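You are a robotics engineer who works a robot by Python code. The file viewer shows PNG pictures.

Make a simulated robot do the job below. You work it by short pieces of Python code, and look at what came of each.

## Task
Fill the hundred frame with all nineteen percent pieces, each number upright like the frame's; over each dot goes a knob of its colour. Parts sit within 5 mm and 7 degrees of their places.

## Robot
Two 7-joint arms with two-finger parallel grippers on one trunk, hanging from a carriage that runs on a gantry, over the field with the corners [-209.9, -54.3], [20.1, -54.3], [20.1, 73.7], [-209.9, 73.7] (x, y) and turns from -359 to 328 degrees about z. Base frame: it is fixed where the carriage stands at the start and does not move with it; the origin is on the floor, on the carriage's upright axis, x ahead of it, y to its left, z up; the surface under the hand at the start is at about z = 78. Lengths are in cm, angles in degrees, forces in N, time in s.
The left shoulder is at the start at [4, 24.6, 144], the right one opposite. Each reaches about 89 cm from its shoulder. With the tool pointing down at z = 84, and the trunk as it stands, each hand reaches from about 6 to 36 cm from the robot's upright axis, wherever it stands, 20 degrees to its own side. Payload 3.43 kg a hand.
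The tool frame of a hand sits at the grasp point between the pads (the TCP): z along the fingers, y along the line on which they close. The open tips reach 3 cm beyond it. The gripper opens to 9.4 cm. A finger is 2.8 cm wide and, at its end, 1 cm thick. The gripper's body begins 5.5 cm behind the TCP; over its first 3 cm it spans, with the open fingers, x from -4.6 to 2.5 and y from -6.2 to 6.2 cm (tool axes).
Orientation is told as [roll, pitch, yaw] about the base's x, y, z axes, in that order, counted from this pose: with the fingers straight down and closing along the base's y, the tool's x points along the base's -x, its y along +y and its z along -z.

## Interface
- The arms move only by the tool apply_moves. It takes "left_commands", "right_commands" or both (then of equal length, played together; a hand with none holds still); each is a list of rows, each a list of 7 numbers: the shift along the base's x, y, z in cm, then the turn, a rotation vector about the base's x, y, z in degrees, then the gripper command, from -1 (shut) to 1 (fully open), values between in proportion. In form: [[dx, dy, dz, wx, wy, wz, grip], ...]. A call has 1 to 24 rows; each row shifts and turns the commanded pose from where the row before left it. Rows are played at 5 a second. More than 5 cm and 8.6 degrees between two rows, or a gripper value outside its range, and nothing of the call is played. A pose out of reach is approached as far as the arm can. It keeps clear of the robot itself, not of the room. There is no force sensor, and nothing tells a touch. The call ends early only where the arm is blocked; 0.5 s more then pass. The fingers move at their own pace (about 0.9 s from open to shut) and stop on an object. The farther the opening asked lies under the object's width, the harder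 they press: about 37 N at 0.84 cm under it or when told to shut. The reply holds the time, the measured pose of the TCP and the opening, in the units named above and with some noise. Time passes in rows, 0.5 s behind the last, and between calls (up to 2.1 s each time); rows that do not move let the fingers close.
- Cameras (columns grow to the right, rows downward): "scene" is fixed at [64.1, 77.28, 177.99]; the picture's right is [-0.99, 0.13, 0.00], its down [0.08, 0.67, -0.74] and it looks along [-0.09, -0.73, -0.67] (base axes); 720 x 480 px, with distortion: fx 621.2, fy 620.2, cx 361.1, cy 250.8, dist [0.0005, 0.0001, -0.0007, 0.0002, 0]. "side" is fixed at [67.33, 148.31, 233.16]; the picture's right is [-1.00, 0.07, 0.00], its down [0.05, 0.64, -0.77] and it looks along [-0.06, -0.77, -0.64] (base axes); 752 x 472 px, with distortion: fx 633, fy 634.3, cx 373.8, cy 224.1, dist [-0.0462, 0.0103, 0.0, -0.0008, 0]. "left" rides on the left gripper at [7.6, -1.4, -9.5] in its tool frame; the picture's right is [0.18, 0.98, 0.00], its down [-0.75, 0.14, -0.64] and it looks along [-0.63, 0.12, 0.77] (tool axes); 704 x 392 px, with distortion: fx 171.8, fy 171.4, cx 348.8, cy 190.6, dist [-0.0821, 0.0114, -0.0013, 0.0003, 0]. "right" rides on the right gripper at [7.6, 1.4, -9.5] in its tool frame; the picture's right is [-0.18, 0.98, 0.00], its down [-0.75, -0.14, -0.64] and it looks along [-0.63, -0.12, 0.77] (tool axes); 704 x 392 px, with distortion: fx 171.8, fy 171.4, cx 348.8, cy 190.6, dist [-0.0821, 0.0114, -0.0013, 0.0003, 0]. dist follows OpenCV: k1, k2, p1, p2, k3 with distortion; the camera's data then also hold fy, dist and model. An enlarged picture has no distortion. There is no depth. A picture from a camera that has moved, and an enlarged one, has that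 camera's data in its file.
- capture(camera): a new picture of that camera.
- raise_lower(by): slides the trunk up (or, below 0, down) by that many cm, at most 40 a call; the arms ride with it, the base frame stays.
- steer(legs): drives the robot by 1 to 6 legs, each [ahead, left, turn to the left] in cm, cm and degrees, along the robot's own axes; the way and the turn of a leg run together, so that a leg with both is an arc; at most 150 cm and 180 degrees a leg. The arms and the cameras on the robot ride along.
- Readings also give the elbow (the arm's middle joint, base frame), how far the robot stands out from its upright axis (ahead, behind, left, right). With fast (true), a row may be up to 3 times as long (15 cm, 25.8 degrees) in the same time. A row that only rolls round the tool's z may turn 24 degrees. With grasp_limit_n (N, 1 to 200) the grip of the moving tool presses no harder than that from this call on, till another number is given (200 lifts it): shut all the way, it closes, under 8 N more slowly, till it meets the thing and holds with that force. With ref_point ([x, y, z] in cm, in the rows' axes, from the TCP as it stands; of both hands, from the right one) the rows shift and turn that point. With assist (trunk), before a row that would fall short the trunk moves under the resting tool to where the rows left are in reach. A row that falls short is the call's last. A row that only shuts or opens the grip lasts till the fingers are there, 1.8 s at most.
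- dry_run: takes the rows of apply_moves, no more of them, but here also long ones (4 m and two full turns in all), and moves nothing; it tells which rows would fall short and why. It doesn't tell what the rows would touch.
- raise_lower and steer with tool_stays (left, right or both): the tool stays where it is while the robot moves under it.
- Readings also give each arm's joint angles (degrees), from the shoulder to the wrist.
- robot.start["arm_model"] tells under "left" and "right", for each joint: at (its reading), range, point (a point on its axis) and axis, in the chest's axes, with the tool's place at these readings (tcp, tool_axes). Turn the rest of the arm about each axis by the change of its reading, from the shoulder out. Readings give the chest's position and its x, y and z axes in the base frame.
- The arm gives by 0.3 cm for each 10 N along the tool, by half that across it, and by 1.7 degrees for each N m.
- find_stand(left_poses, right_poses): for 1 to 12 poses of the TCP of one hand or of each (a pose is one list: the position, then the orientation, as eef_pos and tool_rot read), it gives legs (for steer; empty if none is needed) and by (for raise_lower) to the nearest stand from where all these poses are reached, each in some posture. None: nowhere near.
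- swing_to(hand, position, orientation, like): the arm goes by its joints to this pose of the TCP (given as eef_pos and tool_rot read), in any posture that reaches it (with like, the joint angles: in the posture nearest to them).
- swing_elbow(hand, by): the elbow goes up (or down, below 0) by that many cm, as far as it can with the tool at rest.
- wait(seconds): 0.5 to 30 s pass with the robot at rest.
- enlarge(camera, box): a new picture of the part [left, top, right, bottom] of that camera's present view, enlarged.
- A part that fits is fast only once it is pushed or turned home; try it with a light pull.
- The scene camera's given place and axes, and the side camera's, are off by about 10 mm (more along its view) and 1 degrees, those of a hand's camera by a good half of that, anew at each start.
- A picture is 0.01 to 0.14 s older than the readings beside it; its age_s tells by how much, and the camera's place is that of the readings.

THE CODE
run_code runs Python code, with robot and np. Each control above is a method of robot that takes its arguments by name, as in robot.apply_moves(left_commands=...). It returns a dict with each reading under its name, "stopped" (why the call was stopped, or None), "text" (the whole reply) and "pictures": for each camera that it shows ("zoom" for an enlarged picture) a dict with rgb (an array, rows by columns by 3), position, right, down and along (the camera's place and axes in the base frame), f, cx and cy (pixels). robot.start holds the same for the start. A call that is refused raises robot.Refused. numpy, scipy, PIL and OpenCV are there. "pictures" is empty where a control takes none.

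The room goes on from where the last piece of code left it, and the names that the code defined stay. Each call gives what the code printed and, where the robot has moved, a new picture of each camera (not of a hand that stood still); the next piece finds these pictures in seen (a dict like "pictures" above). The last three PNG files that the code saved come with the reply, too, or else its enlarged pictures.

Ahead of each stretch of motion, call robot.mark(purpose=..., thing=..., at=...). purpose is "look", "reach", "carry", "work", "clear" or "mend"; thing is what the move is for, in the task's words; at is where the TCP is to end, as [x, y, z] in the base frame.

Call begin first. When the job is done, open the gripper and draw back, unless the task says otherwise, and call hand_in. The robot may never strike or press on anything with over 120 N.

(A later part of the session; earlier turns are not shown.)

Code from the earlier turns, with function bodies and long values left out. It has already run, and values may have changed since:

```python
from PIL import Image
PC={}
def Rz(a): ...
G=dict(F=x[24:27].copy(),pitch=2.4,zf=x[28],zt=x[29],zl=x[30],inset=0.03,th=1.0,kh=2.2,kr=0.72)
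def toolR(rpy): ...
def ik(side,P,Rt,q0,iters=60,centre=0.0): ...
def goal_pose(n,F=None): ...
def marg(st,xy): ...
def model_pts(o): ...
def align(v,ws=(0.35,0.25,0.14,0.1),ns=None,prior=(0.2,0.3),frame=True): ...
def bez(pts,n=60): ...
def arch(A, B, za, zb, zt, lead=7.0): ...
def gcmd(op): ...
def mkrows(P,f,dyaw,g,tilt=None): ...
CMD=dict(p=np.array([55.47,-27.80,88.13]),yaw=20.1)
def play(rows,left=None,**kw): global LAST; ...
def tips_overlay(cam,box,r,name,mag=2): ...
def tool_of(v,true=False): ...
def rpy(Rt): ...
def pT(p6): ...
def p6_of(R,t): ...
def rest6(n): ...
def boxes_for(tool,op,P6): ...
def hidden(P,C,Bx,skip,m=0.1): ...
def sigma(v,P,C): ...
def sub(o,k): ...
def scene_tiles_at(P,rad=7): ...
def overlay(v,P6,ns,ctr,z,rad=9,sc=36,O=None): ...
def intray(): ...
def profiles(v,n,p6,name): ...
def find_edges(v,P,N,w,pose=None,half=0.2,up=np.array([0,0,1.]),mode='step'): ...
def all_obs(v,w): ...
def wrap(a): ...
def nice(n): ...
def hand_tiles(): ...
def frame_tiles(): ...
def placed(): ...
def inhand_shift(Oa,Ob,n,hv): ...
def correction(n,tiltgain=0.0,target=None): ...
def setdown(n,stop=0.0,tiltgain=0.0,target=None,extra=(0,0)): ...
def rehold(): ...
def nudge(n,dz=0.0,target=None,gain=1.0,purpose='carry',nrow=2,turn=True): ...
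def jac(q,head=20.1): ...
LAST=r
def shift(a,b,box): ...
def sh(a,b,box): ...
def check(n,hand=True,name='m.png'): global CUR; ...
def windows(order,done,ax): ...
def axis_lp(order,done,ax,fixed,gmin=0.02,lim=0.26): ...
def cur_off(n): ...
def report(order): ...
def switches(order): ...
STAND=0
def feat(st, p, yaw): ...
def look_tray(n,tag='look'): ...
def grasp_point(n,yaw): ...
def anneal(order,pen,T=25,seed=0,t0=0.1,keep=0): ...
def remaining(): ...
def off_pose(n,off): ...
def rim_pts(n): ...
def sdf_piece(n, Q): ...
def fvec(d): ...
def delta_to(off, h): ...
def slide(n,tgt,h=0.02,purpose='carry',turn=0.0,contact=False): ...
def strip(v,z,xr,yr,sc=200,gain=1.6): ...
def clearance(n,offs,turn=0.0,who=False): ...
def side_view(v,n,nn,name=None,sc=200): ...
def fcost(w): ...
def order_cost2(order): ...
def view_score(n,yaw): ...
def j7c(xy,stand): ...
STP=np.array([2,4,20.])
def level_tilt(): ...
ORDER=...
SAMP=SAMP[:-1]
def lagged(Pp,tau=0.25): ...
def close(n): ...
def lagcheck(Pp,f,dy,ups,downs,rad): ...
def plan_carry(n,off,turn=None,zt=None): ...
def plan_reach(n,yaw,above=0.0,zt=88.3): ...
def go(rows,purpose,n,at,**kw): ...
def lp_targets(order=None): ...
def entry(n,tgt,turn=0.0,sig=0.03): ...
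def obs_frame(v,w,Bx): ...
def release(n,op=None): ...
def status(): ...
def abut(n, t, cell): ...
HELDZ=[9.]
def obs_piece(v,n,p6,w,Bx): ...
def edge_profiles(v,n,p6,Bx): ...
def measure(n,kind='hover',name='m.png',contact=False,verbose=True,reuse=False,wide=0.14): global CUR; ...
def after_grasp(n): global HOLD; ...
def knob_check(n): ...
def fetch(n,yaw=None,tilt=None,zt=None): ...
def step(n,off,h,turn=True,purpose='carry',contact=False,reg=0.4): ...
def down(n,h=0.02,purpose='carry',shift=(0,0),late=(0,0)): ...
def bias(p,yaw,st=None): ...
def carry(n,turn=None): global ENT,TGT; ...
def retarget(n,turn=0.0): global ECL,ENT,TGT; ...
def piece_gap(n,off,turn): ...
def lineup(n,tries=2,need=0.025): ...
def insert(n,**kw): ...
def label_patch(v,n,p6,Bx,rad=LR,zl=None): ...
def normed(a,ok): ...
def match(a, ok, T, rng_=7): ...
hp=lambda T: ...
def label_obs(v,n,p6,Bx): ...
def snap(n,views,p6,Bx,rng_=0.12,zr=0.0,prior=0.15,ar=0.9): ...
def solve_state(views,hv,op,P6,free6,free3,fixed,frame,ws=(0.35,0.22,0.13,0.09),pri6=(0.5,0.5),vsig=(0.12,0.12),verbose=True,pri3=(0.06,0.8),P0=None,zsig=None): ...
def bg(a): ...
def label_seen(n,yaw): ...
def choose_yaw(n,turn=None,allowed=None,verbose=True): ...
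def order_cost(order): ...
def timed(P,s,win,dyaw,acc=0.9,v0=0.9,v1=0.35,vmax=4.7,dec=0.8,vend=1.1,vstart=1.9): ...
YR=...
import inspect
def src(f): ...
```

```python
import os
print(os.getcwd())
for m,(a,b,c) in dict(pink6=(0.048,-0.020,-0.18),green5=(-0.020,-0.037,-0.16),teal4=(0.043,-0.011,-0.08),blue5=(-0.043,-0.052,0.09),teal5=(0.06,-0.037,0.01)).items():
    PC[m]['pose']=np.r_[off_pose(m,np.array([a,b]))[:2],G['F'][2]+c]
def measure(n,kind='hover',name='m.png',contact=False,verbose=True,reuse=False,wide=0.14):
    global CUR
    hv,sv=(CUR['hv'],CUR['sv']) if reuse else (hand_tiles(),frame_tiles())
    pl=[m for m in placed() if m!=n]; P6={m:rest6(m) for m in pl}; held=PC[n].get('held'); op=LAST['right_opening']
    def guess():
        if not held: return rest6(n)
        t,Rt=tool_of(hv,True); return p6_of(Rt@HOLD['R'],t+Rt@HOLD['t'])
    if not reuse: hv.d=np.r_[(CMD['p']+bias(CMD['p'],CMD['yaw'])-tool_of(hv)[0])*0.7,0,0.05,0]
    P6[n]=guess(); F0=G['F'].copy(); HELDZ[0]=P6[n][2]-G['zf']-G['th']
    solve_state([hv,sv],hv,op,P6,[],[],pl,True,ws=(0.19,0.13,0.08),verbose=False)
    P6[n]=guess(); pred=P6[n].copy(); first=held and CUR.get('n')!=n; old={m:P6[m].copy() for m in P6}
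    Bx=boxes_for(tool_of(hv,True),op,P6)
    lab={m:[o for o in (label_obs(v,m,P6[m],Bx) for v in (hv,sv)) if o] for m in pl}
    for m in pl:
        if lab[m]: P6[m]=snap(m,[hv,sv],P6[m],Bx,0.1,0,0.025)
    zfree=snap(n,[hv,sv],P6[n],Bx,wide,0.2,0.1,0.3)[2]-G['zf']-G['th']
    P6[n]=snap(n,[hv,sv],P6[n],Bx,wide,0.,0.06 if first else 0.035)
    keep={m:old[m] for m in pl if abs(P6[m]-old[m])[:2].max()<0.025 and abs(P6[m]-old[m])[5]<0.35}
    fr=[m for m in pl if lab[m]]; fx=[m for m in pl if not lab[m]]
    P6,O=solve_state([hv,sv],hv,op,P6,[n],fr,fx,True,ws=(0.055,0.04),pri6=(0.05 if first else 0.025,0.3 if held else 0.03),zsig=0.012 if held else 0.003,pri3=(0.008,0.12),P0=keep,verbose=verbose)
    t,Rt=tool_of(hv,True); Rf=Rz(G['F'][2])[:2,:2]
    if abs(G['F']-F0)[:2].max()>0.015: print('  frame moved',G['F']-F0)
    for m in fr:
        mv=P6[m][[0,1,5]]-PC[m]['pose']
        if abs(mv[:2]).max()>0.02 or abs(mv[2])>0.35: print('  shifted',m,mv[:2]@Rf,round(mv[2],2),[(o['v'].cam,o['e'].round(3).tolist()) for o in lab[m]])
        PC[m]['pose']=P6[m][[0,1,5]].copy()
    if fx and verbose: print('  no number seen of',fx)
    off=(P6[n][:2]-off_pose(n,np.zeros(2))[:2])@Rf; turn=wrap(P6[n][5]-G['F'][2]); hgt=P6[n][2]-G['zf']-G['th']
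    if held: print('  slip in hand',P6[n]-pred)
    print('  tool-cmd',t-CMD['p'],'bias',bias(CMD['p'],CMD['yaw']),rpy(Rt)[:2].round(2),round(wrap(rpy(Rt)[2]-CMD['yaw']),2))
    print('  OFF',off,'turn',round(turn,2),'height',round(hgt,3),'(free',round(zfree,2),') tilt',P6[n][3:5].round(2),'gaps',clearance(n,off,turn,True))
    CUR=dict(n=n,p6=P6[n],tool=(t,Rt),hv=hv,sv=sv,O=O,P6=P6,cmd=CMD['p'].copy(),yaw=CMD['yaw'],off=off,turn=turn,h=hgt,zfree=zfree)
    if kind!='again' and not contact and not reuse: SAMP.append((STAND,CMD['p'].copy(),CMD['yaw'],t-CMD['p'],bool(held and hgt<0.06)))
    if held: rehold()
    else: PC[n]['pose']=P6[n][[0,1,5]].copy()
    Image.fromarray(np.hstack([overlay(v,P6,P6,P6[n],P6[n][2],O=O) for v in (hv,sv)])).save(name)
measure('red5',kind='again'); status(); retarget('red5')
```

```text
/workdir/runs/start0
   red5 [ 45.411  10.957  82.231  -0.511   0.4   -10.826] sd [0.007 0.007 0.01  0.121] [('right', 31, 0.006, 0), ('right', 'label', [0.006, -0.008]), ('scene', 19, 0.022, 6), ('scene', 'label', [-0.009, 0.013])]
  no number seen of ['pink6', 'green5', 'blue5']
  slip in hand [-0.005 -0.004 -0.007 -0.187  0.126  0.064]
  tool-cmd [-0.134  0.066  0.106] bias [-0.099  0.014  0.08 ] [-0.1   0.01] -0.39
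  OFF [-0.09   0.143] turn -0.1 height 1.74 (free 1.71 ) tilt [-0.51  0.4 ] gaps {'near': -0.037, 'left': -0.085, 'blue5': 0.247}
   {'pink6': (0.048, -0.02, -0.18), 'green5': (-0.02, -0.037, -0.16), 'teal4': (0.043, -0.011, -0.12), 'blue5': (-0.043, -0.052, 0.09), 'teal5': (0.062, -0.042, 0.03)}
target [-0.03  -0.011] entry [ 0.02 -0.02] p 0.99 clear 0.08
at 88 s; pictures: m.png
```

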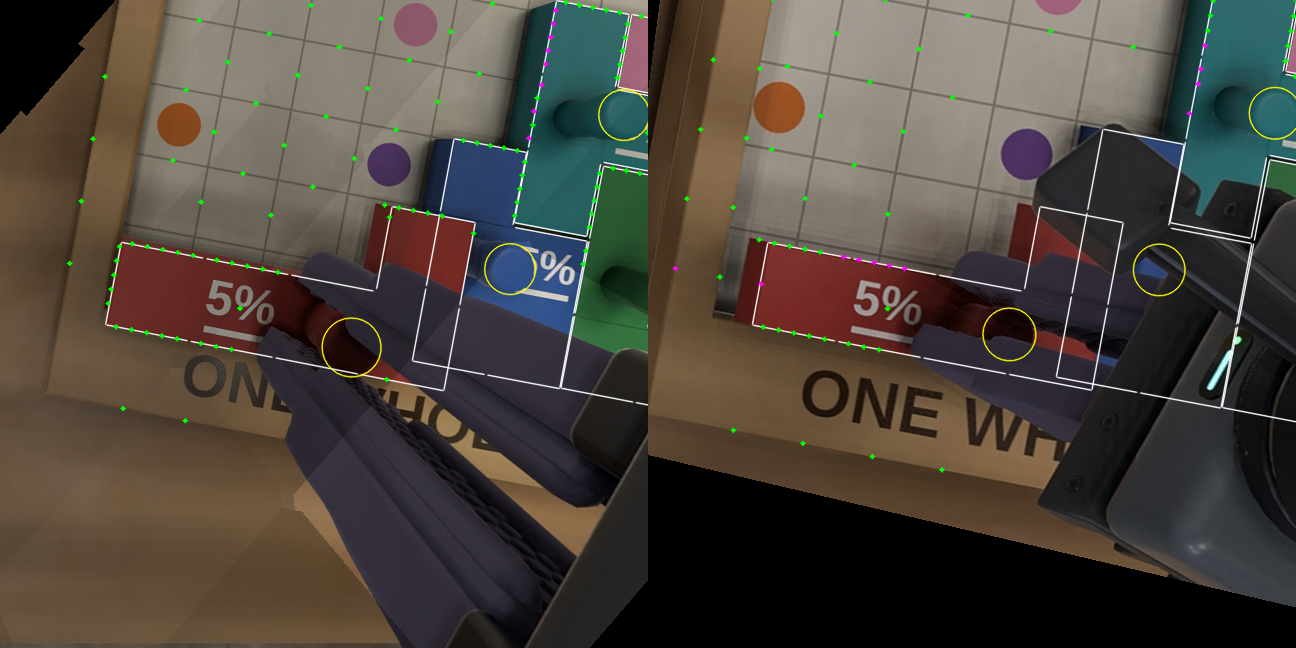

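```python
ok=insert('red5'); print(ok)
```

```text
step [ 0.078 -0.181 -0.54 ] 0.0
t 88.8 stopped None pos [45.61, 10.76, 84.99] rot [-0.2, 0.1, -120.0] open 1.25 q [90.0, 17.5, -120.7, 97.5, -59.5, -3.7, -51.0] chest [1.97, 4.0, 128.05]
   rows 3 cmd [45.733 10.795 84.985] 240.4 err [-0.12 -0.04  0.  ]
   red5 [ 45.528  10.726  81.636  -0.103   0.454 -10.975] sd [0.007 0.008 0.01  0.122] [('right', 31, 0.006, 0), ('right', 'label', [-0.0, 0.013]), ('scene', 18, 0.012, 0), ('scene', 'label', [0.004, -0.023])]
  no number seen of ['pink6', 'green5', 'blue5']
  slip in hand [ 0.007 -0.016  0.014  0.418  0.055 -0.13 ]
  tool-cmd [-0.103  0.028  0.035] bias [-0.099  0.015  0.08 ] [-0.1   0.01] -0.4
  OFF [ 0.067 -0.059] turn -0.25 height 1.145 (free 1.21 ) tilt [-0.1   0.45] gaps {'near': 0.112, 'left': 0.114, 'blue5': 0.032}
target [-0.03  -0.009] entry [ 0.02 -0.02] p 0.99 clear 0.08
t 90.1 stopped None pos [45.6, 10.99, 83.91] rot [-0.2, 0.1, -120.0] open 1.25 q [88.7, 17.1, -121.2, 96.3, -58.6, -4.4, -51.6] chest [1.97, 4.0, 128.05]
   rows 5 cmd [45.656 10.861 83.86 ] 240.4 err [-0.06  0.13  0.05]
   red5 [ 45.466  10.754  80.498   0.043   0.429 -11.041] sd [0.007 0.008 0.011 0.126] [('right', 26, 0.006, 0), ('right', 'label', [0.004, 0.015]), ('scene', 21, 0.029, 10), ('scene', 'label', [-0.009, -0.021])]
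  no number seen of ['pink6', 'green5', 'blue5']
  slip in hand [-0.006 -0.003  0.009  0.119 -0.033 -0.053]
  tool-cmd [-0.085 -0.013  0.016] bias [-0.087  0.002  0.044] [-0.12  0.05] -0.39
  OFF [ 0.002 -0.043] turn -0.32 height 0.007 (free 0.04 ) tilt [0.04 0.43] gaps {'near': 0.042, 'left': 0.096, 'blue5': 0.044}
True
at 90 s; pictures: scene, right, side, m.png
```

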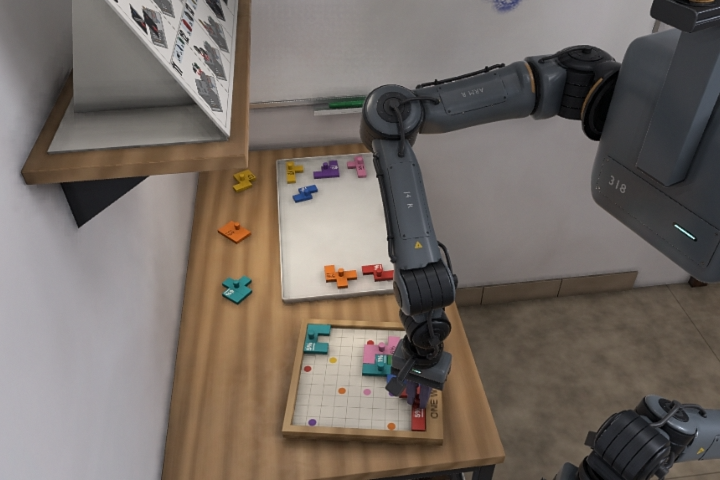

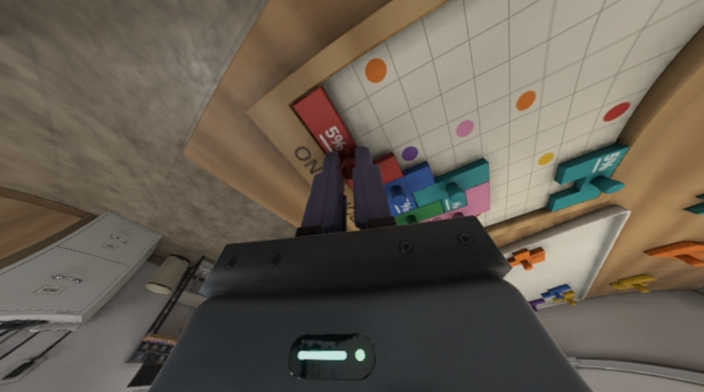

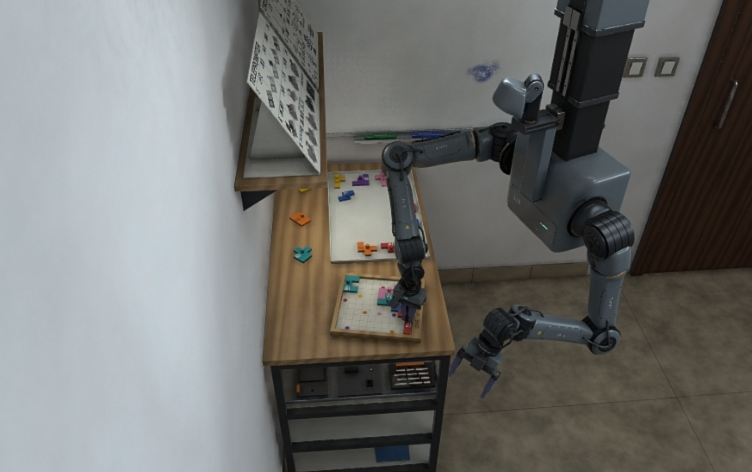

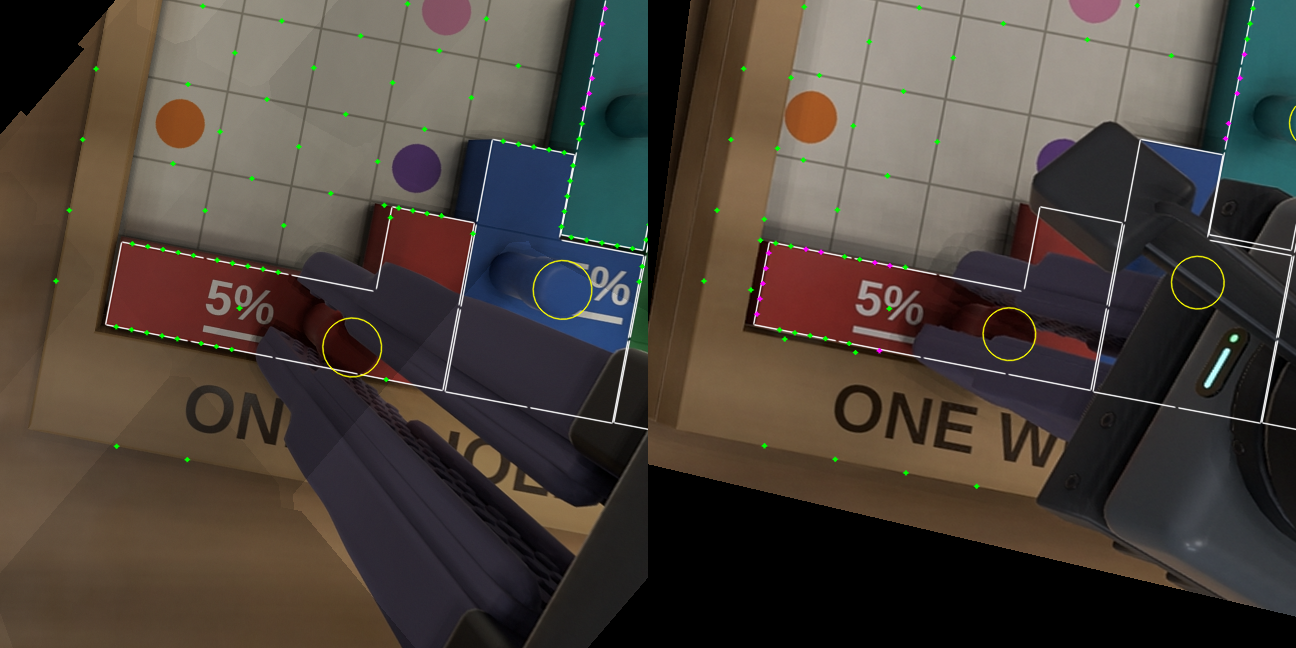

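```python
release('red5')
print(lp_targets())
okl=lambda yk,yp: (-60<=yk<=0) or (180<=yk<=240)
print(PC['purple5']['pose'], goal_pose('purple5'))
choose_yaw('purple5'); choose_yaw('purple5',allowed=okl)
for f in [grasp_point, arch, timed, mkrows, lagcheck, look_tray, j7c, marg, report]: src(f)
```

```text
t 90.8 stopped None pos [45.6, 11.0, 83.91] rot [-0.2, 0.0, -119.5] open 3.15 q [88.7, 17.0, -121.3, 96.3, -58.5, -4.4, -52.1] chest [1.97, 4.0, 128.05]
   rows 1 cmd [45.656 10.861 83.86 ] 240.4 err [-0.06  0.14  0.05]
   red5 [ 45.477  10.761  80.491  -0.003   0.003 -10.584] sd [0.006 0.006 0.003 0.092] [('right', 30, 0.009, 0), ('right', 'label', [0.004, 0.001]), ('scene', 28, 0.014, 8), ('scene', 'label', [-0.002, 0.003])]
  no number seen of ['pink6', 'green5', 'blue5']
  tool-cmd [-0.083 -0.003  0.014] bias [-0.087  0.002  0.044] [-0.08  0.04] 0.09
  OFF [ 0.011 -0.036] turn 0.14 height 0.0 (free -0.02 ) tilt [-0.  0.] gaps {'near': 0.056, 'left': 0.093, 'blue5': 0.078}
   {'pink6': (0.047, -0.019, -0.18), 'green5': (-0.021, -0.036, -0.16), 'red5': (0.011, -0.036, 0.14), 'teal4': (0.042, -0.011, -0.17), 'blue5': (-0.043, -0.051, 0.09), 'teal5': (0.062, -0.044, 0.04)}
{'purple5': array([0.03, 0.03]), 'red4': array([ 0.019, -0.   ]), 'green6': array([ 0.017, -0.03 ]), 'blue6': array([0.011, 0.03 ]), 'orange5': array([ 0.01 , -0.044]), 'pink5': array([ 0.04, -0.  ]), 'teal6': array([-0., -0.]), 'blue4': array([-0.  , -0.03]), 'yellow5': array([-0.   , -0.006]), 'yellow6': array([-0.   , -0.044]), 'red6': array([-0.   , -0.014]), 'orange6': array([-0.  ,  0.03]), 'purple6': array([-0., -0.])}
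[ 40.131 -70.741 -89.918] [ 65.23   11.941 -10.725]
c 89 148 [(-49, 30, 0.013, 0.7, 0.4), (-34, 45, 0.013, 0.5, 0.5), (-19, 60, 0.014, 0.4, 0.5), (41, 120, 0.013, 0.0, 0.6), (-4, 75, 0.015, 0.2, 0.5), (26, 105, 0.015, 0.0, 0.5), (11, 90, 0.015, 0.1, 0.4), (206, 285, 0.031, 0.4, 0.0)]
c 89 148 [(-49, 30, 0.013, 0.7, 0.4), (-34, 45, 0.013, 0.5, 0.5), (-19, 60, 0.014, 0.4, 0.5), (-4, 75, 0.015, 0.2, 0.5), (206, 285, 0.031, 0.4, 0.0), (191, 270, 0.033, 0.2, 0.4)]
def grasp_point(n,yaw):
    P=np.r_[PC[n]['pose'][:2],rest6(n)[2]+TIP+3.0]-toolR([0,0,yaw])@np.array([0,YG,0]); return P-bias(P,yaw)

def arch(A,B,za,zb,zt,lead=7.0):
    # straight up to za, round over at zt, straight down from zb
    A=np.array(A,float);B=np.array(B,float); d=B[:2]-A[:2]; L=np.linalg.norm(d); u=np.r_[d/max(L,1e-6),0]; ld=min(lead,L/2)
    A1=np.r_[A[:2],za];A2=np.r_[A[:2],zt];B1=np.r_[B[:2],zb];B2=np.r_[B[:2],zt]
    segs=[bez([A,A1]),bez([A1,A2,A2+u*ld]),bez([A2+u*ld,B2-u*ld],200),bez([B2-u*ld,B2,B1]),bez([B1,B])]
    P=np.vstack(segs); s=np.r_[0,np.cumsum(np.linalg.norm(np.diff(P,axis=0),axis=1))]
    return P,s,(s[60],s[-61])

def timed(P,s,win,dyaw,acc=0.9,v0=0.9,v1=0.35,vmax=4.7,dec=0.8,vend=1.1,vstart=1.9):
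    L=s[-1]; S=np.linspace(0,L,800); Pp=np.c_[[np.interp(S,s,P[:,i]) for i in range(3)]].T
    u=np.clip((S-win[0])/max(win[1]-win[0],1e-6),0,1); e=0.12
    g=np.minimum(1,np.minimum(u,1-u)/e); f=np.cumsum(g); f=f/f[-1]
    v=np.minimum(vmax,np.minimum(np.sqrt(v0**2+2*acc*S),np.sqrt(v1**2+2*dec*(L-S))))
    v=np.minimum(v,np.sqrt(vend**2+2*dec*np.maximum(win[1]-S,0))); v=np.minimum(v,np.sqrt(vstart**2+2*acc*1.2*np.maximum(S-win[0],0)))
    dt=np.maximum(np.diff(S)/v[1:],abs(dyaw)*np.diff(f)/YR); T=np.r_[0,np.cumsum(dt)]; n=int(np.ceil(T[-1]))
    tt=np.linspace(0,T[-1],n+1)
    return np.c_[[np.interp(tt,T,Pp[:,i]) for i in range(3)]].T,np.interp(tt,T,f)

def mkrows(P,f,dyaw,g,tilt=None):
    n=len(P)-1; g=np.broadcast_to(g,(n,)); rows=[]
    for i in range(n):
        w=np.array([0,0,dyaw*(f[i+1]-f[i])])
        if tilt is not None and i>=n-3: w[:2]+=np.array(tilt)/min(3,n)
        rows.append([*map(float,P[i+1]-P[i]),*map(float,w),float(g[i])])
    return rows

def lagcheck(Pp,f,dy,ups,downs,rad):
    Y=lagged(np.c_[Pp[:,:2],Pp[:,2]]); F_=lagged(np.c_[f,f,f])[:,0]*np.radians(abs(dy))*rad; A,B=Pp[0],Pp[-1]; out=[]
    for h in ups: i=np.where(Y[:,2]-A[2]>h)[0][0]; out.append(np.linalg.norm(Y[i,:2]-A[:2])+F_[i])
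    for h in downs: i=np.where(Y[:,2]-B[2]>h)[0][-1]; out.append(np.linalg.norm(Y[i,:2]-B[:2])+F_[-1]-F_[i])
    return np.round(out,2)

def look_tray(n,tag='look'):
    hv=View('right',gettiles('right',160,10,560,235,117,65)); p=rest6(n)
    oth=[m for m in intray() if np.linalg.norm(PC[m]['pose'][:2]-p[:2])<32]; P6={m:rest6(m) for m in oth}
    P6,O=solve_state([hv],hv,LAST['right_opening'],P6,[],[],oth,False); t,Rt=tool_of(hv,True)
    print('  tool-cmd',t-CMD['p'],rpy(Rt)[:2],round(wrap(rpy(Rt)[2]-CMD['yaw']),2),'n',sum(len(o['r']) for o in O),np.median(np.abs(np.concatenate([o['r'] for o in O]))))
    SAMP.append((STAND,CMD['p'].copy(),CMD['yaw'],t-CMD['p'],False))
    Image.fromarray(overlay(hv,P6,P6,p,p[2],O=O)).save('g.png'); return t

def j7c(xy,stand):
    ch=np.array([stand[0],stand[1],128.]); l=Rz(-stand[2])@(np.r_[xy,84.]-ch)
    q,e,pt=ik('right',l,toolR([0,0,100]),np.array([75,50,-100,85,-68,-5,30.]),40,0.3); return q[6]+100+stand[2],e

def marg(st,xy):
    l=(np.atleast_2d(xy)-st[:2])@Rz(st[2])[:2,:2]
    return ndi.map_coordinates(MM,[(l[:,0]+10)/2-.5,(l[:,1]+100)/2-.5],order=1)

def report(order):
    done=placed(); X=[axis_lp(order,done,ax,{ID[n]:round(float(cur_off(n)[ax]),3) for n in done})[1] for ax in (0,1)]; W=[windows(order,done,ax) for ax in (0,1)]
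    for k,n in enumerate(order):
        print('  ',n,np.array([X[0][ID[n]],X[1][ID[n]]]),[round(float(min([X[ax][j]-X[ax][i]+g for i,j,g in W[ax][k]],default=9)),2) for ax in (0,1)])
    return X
at 91 s; pictures: scene, right, side, m.png
```

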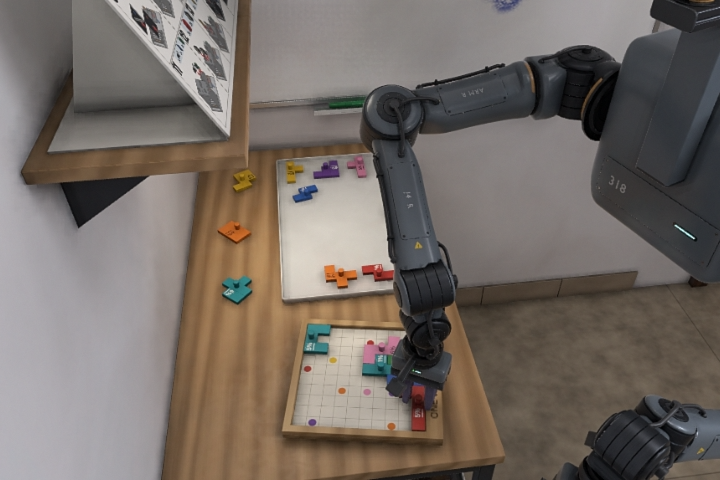

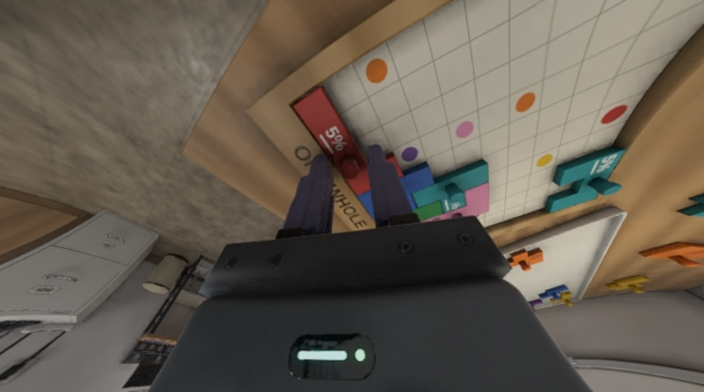

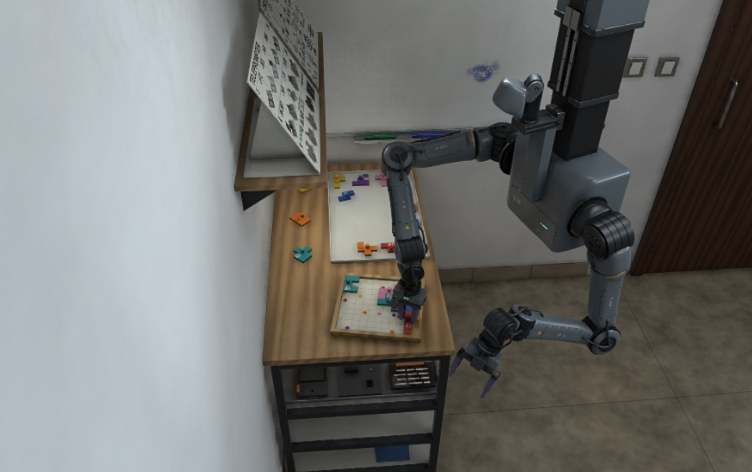

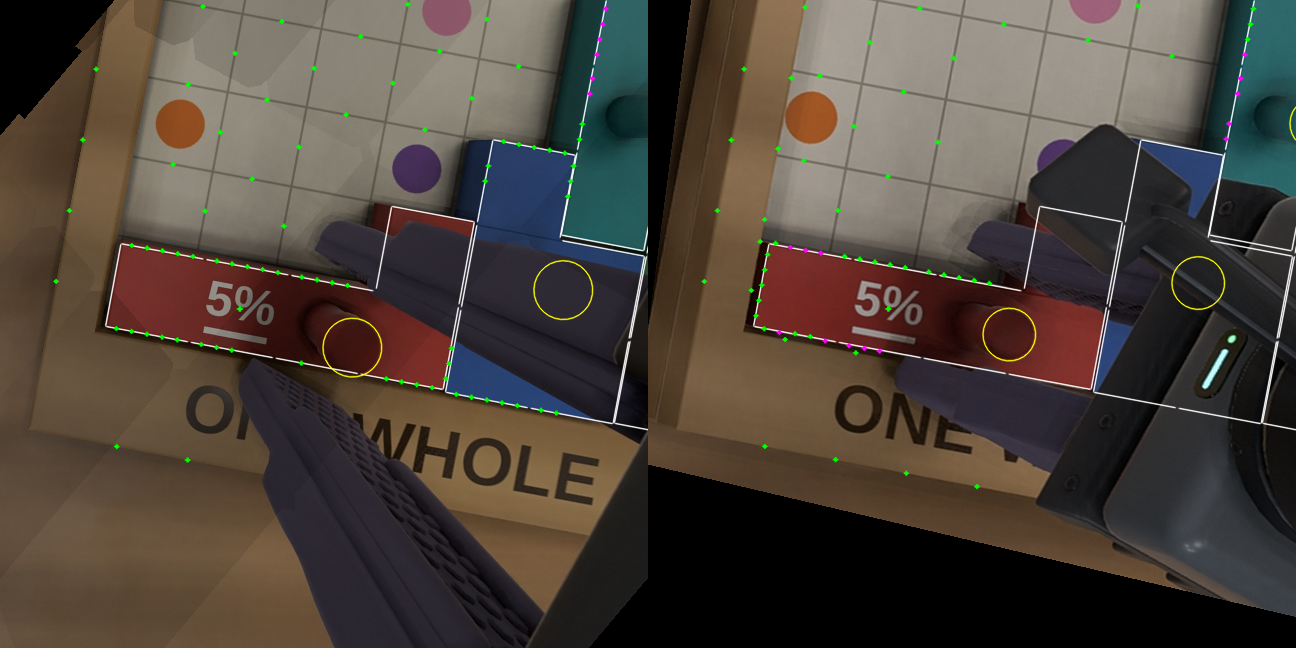

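```python
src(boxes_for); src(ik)
for n in ['red4','green6','blue6','orange5','pink5']:
    print(n,end=' '); choose_yaw(n)
ch=np.array([STP[0],STP[1],128.])
for xy in [(40.1,-70.7),(46.3,-70.7)]:
  for z in (82.5,89):
    l=Rz(-STP[2])@(np.r_[xy,z]-ch)
    q,e,pt=ik('right',l,toolR([0,0,-40-STP[2]]),np.array([75,50,-100,85,-68,-5,130.]),60,0.3)
    print(xy,z,q.round(0),e,[(Rz(STP[2])@p+ch).round(1) for p in pt])
z=robot.enlarge(camera='scene',box=[280,80,460,200]); Image.fromarray(z['pictures']['zoom']['rgb']).save('a.png')
z=robot.enlarge(camera='side',box=[320,110,470,210]); Image.fromarray(z['pictures']['zoom']['rgb']).save('b.png')
```

```text
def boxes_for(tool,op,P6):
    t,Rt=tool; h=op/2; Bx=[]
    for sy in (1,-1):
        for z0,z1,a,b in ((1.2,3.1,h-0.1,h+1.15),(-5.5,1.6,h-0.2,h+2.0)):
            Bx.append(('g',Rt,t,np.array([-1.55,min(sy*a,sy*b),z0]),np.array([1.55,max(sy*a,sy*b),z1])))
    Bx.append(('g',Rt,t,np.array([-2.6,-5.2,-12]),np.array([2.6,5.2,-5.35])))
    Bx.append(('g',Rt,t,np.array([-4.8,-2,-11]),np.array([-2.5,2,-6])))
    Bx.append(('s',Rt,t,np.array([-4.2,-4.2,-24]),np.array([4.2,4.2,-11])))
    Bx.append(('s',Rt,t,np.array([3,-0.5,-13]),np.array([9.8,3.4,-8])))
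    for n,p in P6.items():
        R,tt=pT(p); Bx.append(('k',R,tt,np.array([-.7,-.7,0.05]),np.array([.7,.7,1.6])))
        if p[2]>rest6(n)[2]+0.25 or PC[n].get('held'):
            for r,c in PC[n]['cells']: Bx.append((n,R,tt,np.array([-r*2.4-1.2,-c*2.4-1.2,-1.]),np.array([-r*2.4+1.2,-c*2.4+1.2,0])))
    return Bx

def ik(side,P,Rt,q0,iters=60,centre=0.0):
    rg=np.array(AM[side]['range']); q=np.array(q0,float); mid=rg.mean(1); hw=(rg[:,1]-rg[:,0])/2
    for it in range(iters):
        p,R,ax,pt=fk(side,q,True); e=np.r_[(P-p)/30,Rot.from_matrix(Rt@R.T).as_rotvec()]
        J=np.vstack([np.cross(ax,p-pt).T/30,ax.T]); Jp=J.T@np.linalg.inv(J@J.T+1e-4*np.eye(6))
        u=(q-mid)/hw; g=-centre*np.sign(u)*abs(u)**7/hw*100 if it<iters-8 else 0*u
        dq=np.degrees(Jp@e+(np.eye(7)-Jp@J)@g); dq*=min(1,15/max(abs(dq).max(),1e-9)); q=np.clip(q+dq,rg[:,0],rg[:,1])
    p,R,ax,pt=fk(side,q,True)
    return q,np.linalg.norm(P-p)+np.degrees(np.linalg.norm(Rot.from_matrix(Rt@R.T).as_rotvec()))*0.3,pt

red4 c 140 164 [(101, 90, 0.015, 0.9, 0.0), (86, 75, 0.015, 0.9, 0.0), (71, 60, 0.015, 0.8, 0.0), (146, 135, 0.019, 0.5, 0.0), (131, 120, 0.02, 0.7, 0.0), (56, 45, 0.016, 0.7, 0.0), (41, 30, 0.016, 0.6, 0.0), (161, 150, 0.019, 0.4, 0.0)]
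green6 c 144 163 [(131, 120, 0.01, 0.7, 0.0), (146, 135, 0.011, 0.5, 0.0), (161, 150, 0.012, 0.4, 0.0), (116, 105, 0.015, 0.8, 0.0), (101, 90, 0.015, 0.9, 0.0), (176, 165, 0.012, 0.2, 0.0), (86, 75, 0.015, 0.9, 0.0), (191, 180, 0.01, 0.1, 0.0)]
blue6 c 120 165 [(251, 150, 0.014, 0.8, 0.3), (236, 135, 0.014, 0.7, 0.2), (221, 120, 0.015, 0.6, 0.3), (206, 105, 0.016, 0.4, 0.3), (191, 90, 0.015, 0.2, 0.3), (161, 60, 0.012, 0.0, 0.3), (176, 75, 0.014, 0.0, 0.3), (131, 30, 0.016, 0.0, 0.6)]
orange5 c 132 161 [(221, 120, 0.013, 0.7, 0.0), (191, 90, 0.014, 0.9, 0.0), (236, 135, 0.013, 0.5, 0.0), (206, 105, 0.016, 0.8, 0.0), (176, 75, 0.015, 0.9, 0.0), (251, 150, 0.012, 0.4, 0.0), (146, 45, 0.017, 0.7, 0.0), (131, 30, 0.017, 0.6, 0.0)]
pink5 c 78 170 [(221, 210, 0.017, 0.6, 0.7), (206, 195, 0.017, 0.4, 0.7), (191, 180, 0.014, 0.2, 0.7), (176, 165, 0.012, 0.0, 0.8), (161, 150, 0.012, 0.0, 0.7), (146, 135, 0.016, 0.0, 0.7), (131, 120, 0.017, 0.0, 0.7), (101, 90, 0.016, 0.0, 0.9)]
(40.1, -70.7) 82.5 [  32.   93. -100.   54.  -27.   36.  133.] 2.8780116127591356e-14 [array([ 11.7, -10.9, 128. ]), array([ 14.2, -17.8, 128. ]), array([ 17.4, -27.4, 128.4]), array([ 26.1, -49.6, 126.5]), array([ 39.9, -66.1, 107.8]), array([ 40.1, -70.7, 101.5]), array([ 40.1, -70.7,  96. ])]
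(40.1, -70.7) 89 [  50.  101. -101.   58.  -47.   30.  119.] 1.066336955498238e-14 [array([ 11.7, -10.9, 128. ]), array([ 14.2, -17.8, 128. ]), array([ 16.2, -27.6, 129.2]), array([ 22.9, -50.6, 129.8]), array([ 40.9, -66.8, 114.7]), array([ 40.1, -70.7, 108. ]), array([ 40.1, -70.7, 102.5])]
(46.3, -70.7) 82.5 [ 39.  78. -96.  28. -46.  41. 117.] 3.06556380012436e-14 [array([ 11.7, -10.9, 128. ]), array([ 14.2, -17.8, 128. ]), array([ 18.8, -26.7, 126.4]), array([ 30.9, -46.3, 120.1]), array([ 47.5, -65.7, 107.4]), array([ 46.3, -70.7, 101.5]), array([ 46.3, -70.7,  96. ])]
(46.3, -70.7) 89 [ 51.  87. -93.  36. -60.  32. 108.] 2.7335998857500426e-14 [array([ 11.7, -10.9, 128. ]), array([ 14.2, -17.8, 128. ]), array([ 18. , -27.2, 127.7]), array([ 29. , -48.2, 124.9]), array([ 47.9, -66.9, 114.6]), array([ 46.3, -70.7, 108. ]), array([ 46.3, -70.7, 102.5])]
at 91 s; pictures: a.png, b.png
```

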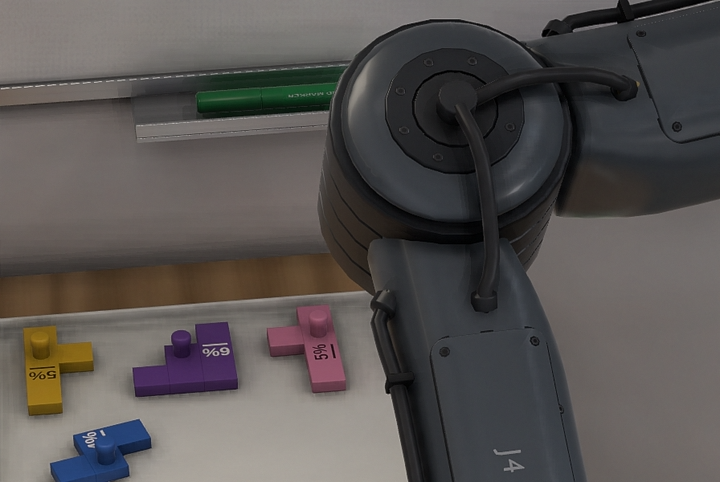

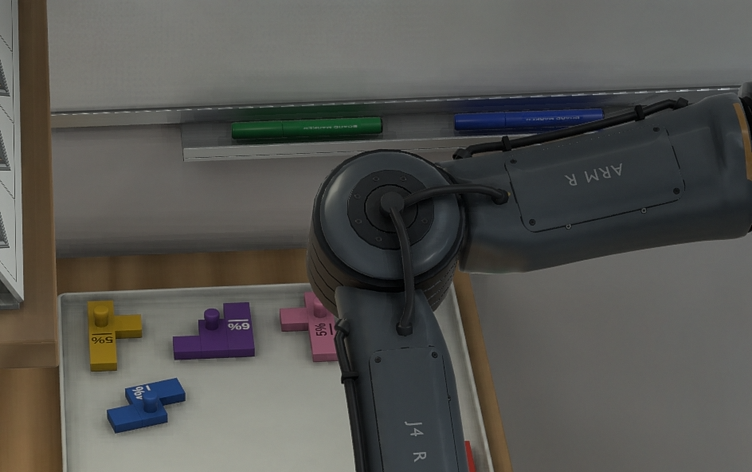

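```python
print(ORDER)
i=ORDER.index('purple5'); ORDER.remove('purple5'); ORDER.insert(ORDER.index('green6')+1,'purple5'); print(remaining())
report(remaining())
fetch('red4',yaw=131)
```

```text
['teal5', 'green5', 'teal4', 'blue5', 'red5', 'purple5', 'red4', 'green6', 'blue6', 'orange5', 'pink5', 'teal6', 'blue4', 'yellow5', 'yellow6', 'red6', 'orange6', 'purple6']
['red4', 'green6', 'purple5', 'blue6', 'orange5', 'pink5', 'teal6', 'blue4', 'yellow5', 'yellow6', 'red6', 'orange6', 'purple6']
   red4 [ 0.019 -0.   ] [9.0, 0.15]
   green6 [ 0.007 -0.04 ] [9.0, 9.0]
   purple5 [0.04 0.04] [9.0, 9.0]
   blue6 [0.011 0.04 ] [9.0, 9.0]
   orange5 [ 0.01  -0.044] [9.0, 0.2]
   pink5 [ 0.05 -0.  ] [9.0, 0.17]
   teal6 [-0. -0.] [0.15, 0.2]
   blue4 [-0.   -0.04] [0.16, 0.12]
   yellow5 [-0. -0.] [0.16, 0.13]
   yellow6 [-0.    -0.044] [0.17, 0.12]
   red6 [-0.    -0.004] [0.16, 0.12]
   orange6 [-0.    0.04] [0.12, 9.0]
   purple6 [-0. -0.] [0.16, 0.17]
rows 20 lag [0.12 0.17]
yaw 131
t 95.1 stopped None pos [47.5, -24.67, 82.87] rot [0.0, 0.1, 130.9] open 3.15 q [85.5, 76.9, -122.2, 111.8, -55.7, -13.8, 10.2] chest [1.93, 4.14, 128.13]
   rows 20 cmd [ 47.615 -24.798  82.851] 131.0 err [-0.12  0.13  0.02]
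  knob in the tool [ 0.021 -0.122  3.378] edge points 30
t 96.7 stopped None pos [47.51, -24.67, 82.87] rot [0.0, 0.1, 130.9] open 1.25 q [85.5, 76.8, -122.2, 111.8, -55.7, -13.9, 10.1] chest [1.93, 4.13, 128.13]
   rows 1 cmd [ 47.615 -24.798  82.851] 131.0 err [-0.11  0.13  0.02]
   red4 [ 47.498 -24.835  79.498  -0.017  -0.007   0.241] sd [0.009 0.006 0.003 0.151] [('right', 24, 0.004, 0), ('right', 'label', [-0.002, 0.001]), ('scene', 21, 0.01, 0)]
  moved by grasp [-0.064 -0.051  0.27 ] in hand [ 0.018 -0.031  3.389] tool-cmd [-0.159 -0.043  0.035] [-0.075  0.077] -0.07 ref pts 142
at 97 s; pictures: scene, right, side, g.png
```

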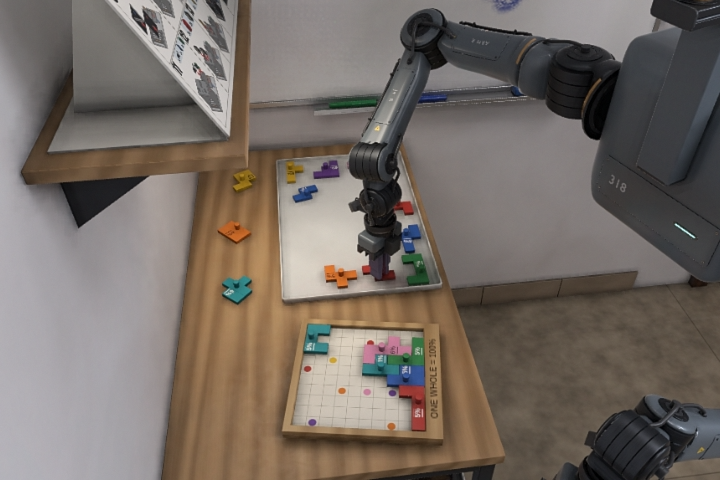

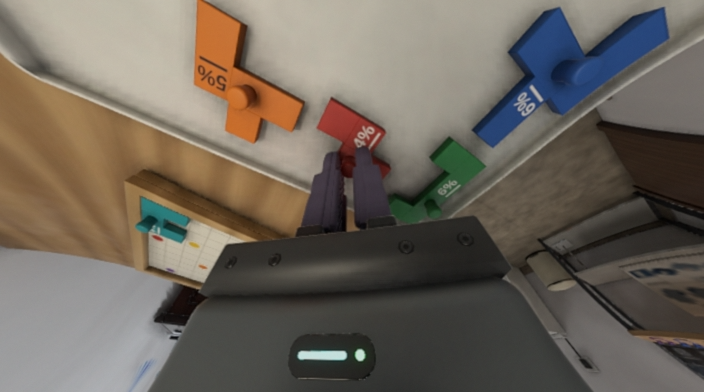

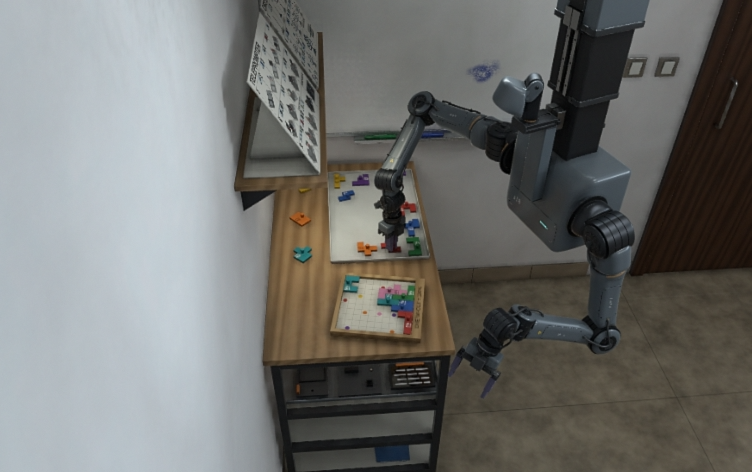

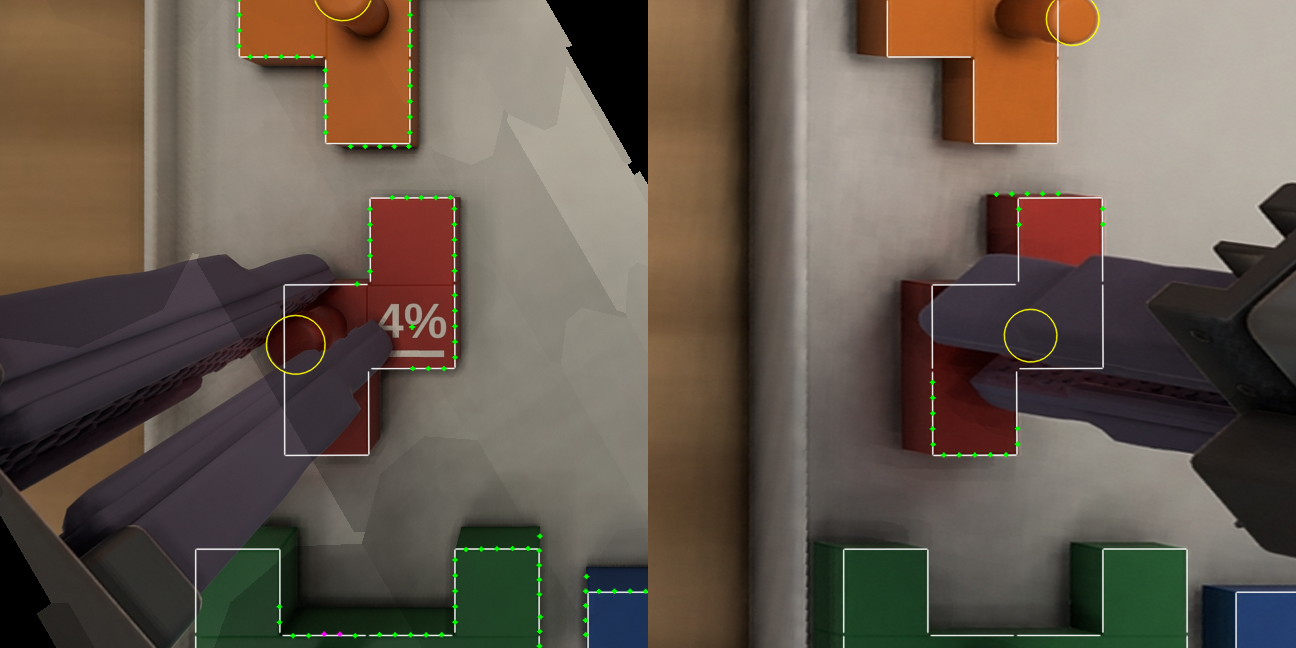

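```python
carry('red4')
```

```text
rows 12 lag [0.   0.09 0.27]
t 99.6 stopped None pos [52.3, -5.08, 85.49] rot [0.0, 0.3, 120.1] open 1.25 q [86.3, 45.1, -114.6, 102.4, -64.1, -8.4, 46.0] chest [1.98, 4.08, 128.01]
   rows 12 cmd [52.359 -5.102 85.537] 120.03 err [-0.06  0.02 -0.05]
   red4 [ 52.279  -5.104  82.141  -0.308   0.004 -10.544] sd [0.01  0.007 0.01  0.171] [('right', 25, 0.006, 0), ('right', 'label', [0.001, 0.001]), ('scene', 17, 0.017, 2)]
  shifted red5 [-0.03  -0.004] -0.37 [('scene', [-0.002, 0.003])]
  slip in hand [ 0.    -0.005  0.004 -0.064  0.004  0.028]
  tool-cmd [-0.119  0.02  -0.009] bias [-0.118 -0.054  0.043] [0.06 0.26] 0.09
  OFF [0.047 0.042] turn 0.19 height 1.65 (free 1.69 ) tilt [-0.31  0.  ] gaps {'right': 0.099, 'pink6': -0.013}
target [ 0.015 -0.   ] entry [ 0.05 -0.02] p 0.832 clear 0.04
at 100 s; pictures: scene, right, side, m.png
```

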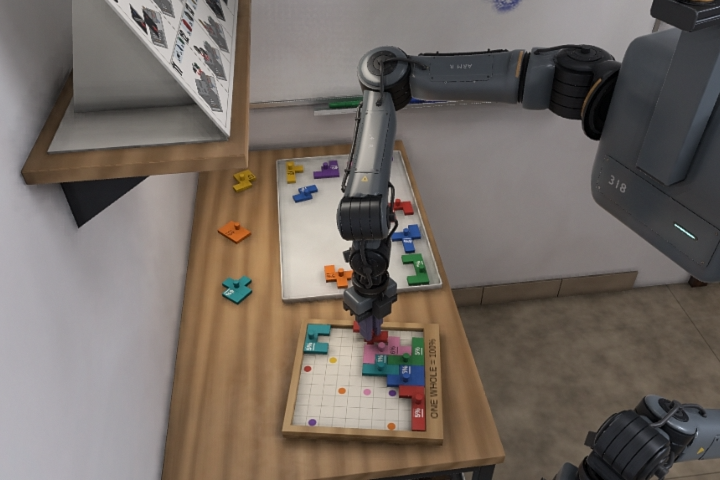

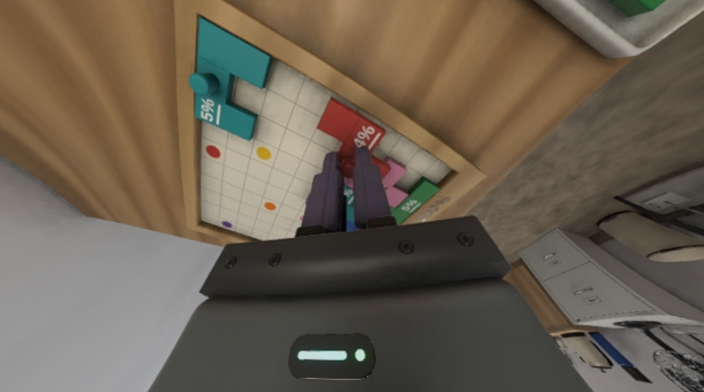

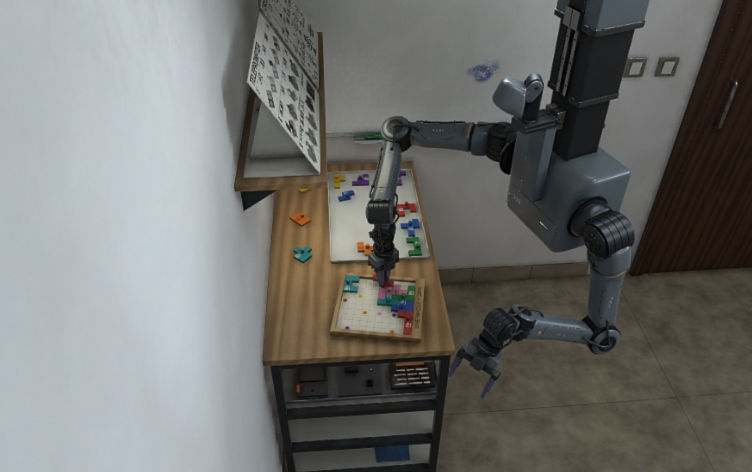

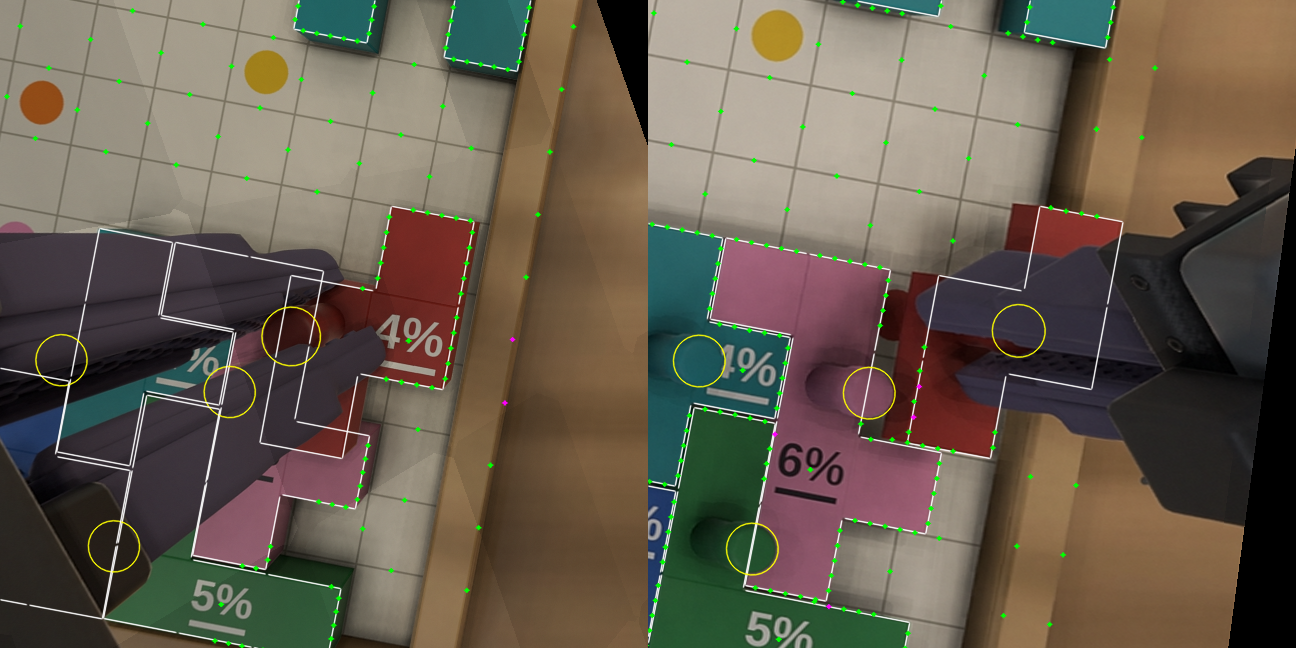

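```python
ok=insert('red4'); print(ok)
```

```text
step [-0.009 -0.062 -0.45 ] 0.0
t 100.4 stopped None pos [52.19, -5.01, 85.16] rot [0.0, 0.3, 120.1] open 1.25 q [85.8, 44.9, -114.7, 102.0, -63.7, -8.7, 45.8] chest [1.99, 4.08, 128.01]
   rows 3 cmd [52.35  -5.163 85.086] 120.03 err [-0.16  0.15  0.07]
   red4 [ 52.256  -5.113  81.721  -0.415   0.105 -10.473] sd [0.01  0.007 0.01  0.168] [('right', 25, 0.006, 0), ('right', 'label', [0.001, 0.002]), ('scene', 17, 0.018, 2)]
  slip in hand [-0.    -0.003  0.006 -0.082  0.109  0.083]
  tool-cmd [-0.131  0.078  0.017] bias [-0.098 -0.013  0.015] [0.07 0.28] 0.08
  OFF [0.027 0.029] turn 0.26 height 1.231 (free 1.27 ) tilt [-0.42  0.1 ] gaps {'right': 0.084, 'pink6': -0.013}
target [ 0.014 -0.   ] entry [ 0.05 -0.02] p 0.817 clear 0.04
step [ 0.014 -0.052 -0.06 ] -0.21
t 101.4 stopped None pos [52.4, -5.44, 85.06] rot [0.0, 0.3, 119.5] open 1.25 q [85.6, 45.2, -114.6, 102.0, -63.6, -8.9, 46.0] chest [1.99, 4.08, 128.01]
   rows 3 cmd [52.363 -5.216 85.026] 119.83 err [ 0.04 -0.22  0.03]
   red4 [ 52.238  -5.264  81.606  -0.371   0.049 -11.034] sd [0.01  0.007 0.01  0.163] [('right', 24, 0.006, 0), ('right', 'label', [0.002, 0.0]), ('scene', 13, 0.009, 1)]
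  slip in hand [ 0.002  0.002  0.     0.032 -0.032 -0.067]
  tool-cmd [-0.165 -0.023 -0.038] bias [-0.105  0.019  0.027] [0.05 0.28] -0.21
  OFF [ 0.038 -0.123] turn -0.3 height 1.116 (free 1.12 ) tilt [-0.37  0.05] gaps {'right': -0.082, 'pink6': 0.07}
target [ 0.014 -0.   ] entry [ 0.05 -0.02] p 0.811 clear 0.04
NOT LINED UP
False
at 101 s; pictures: scene, right, side, m.png
```

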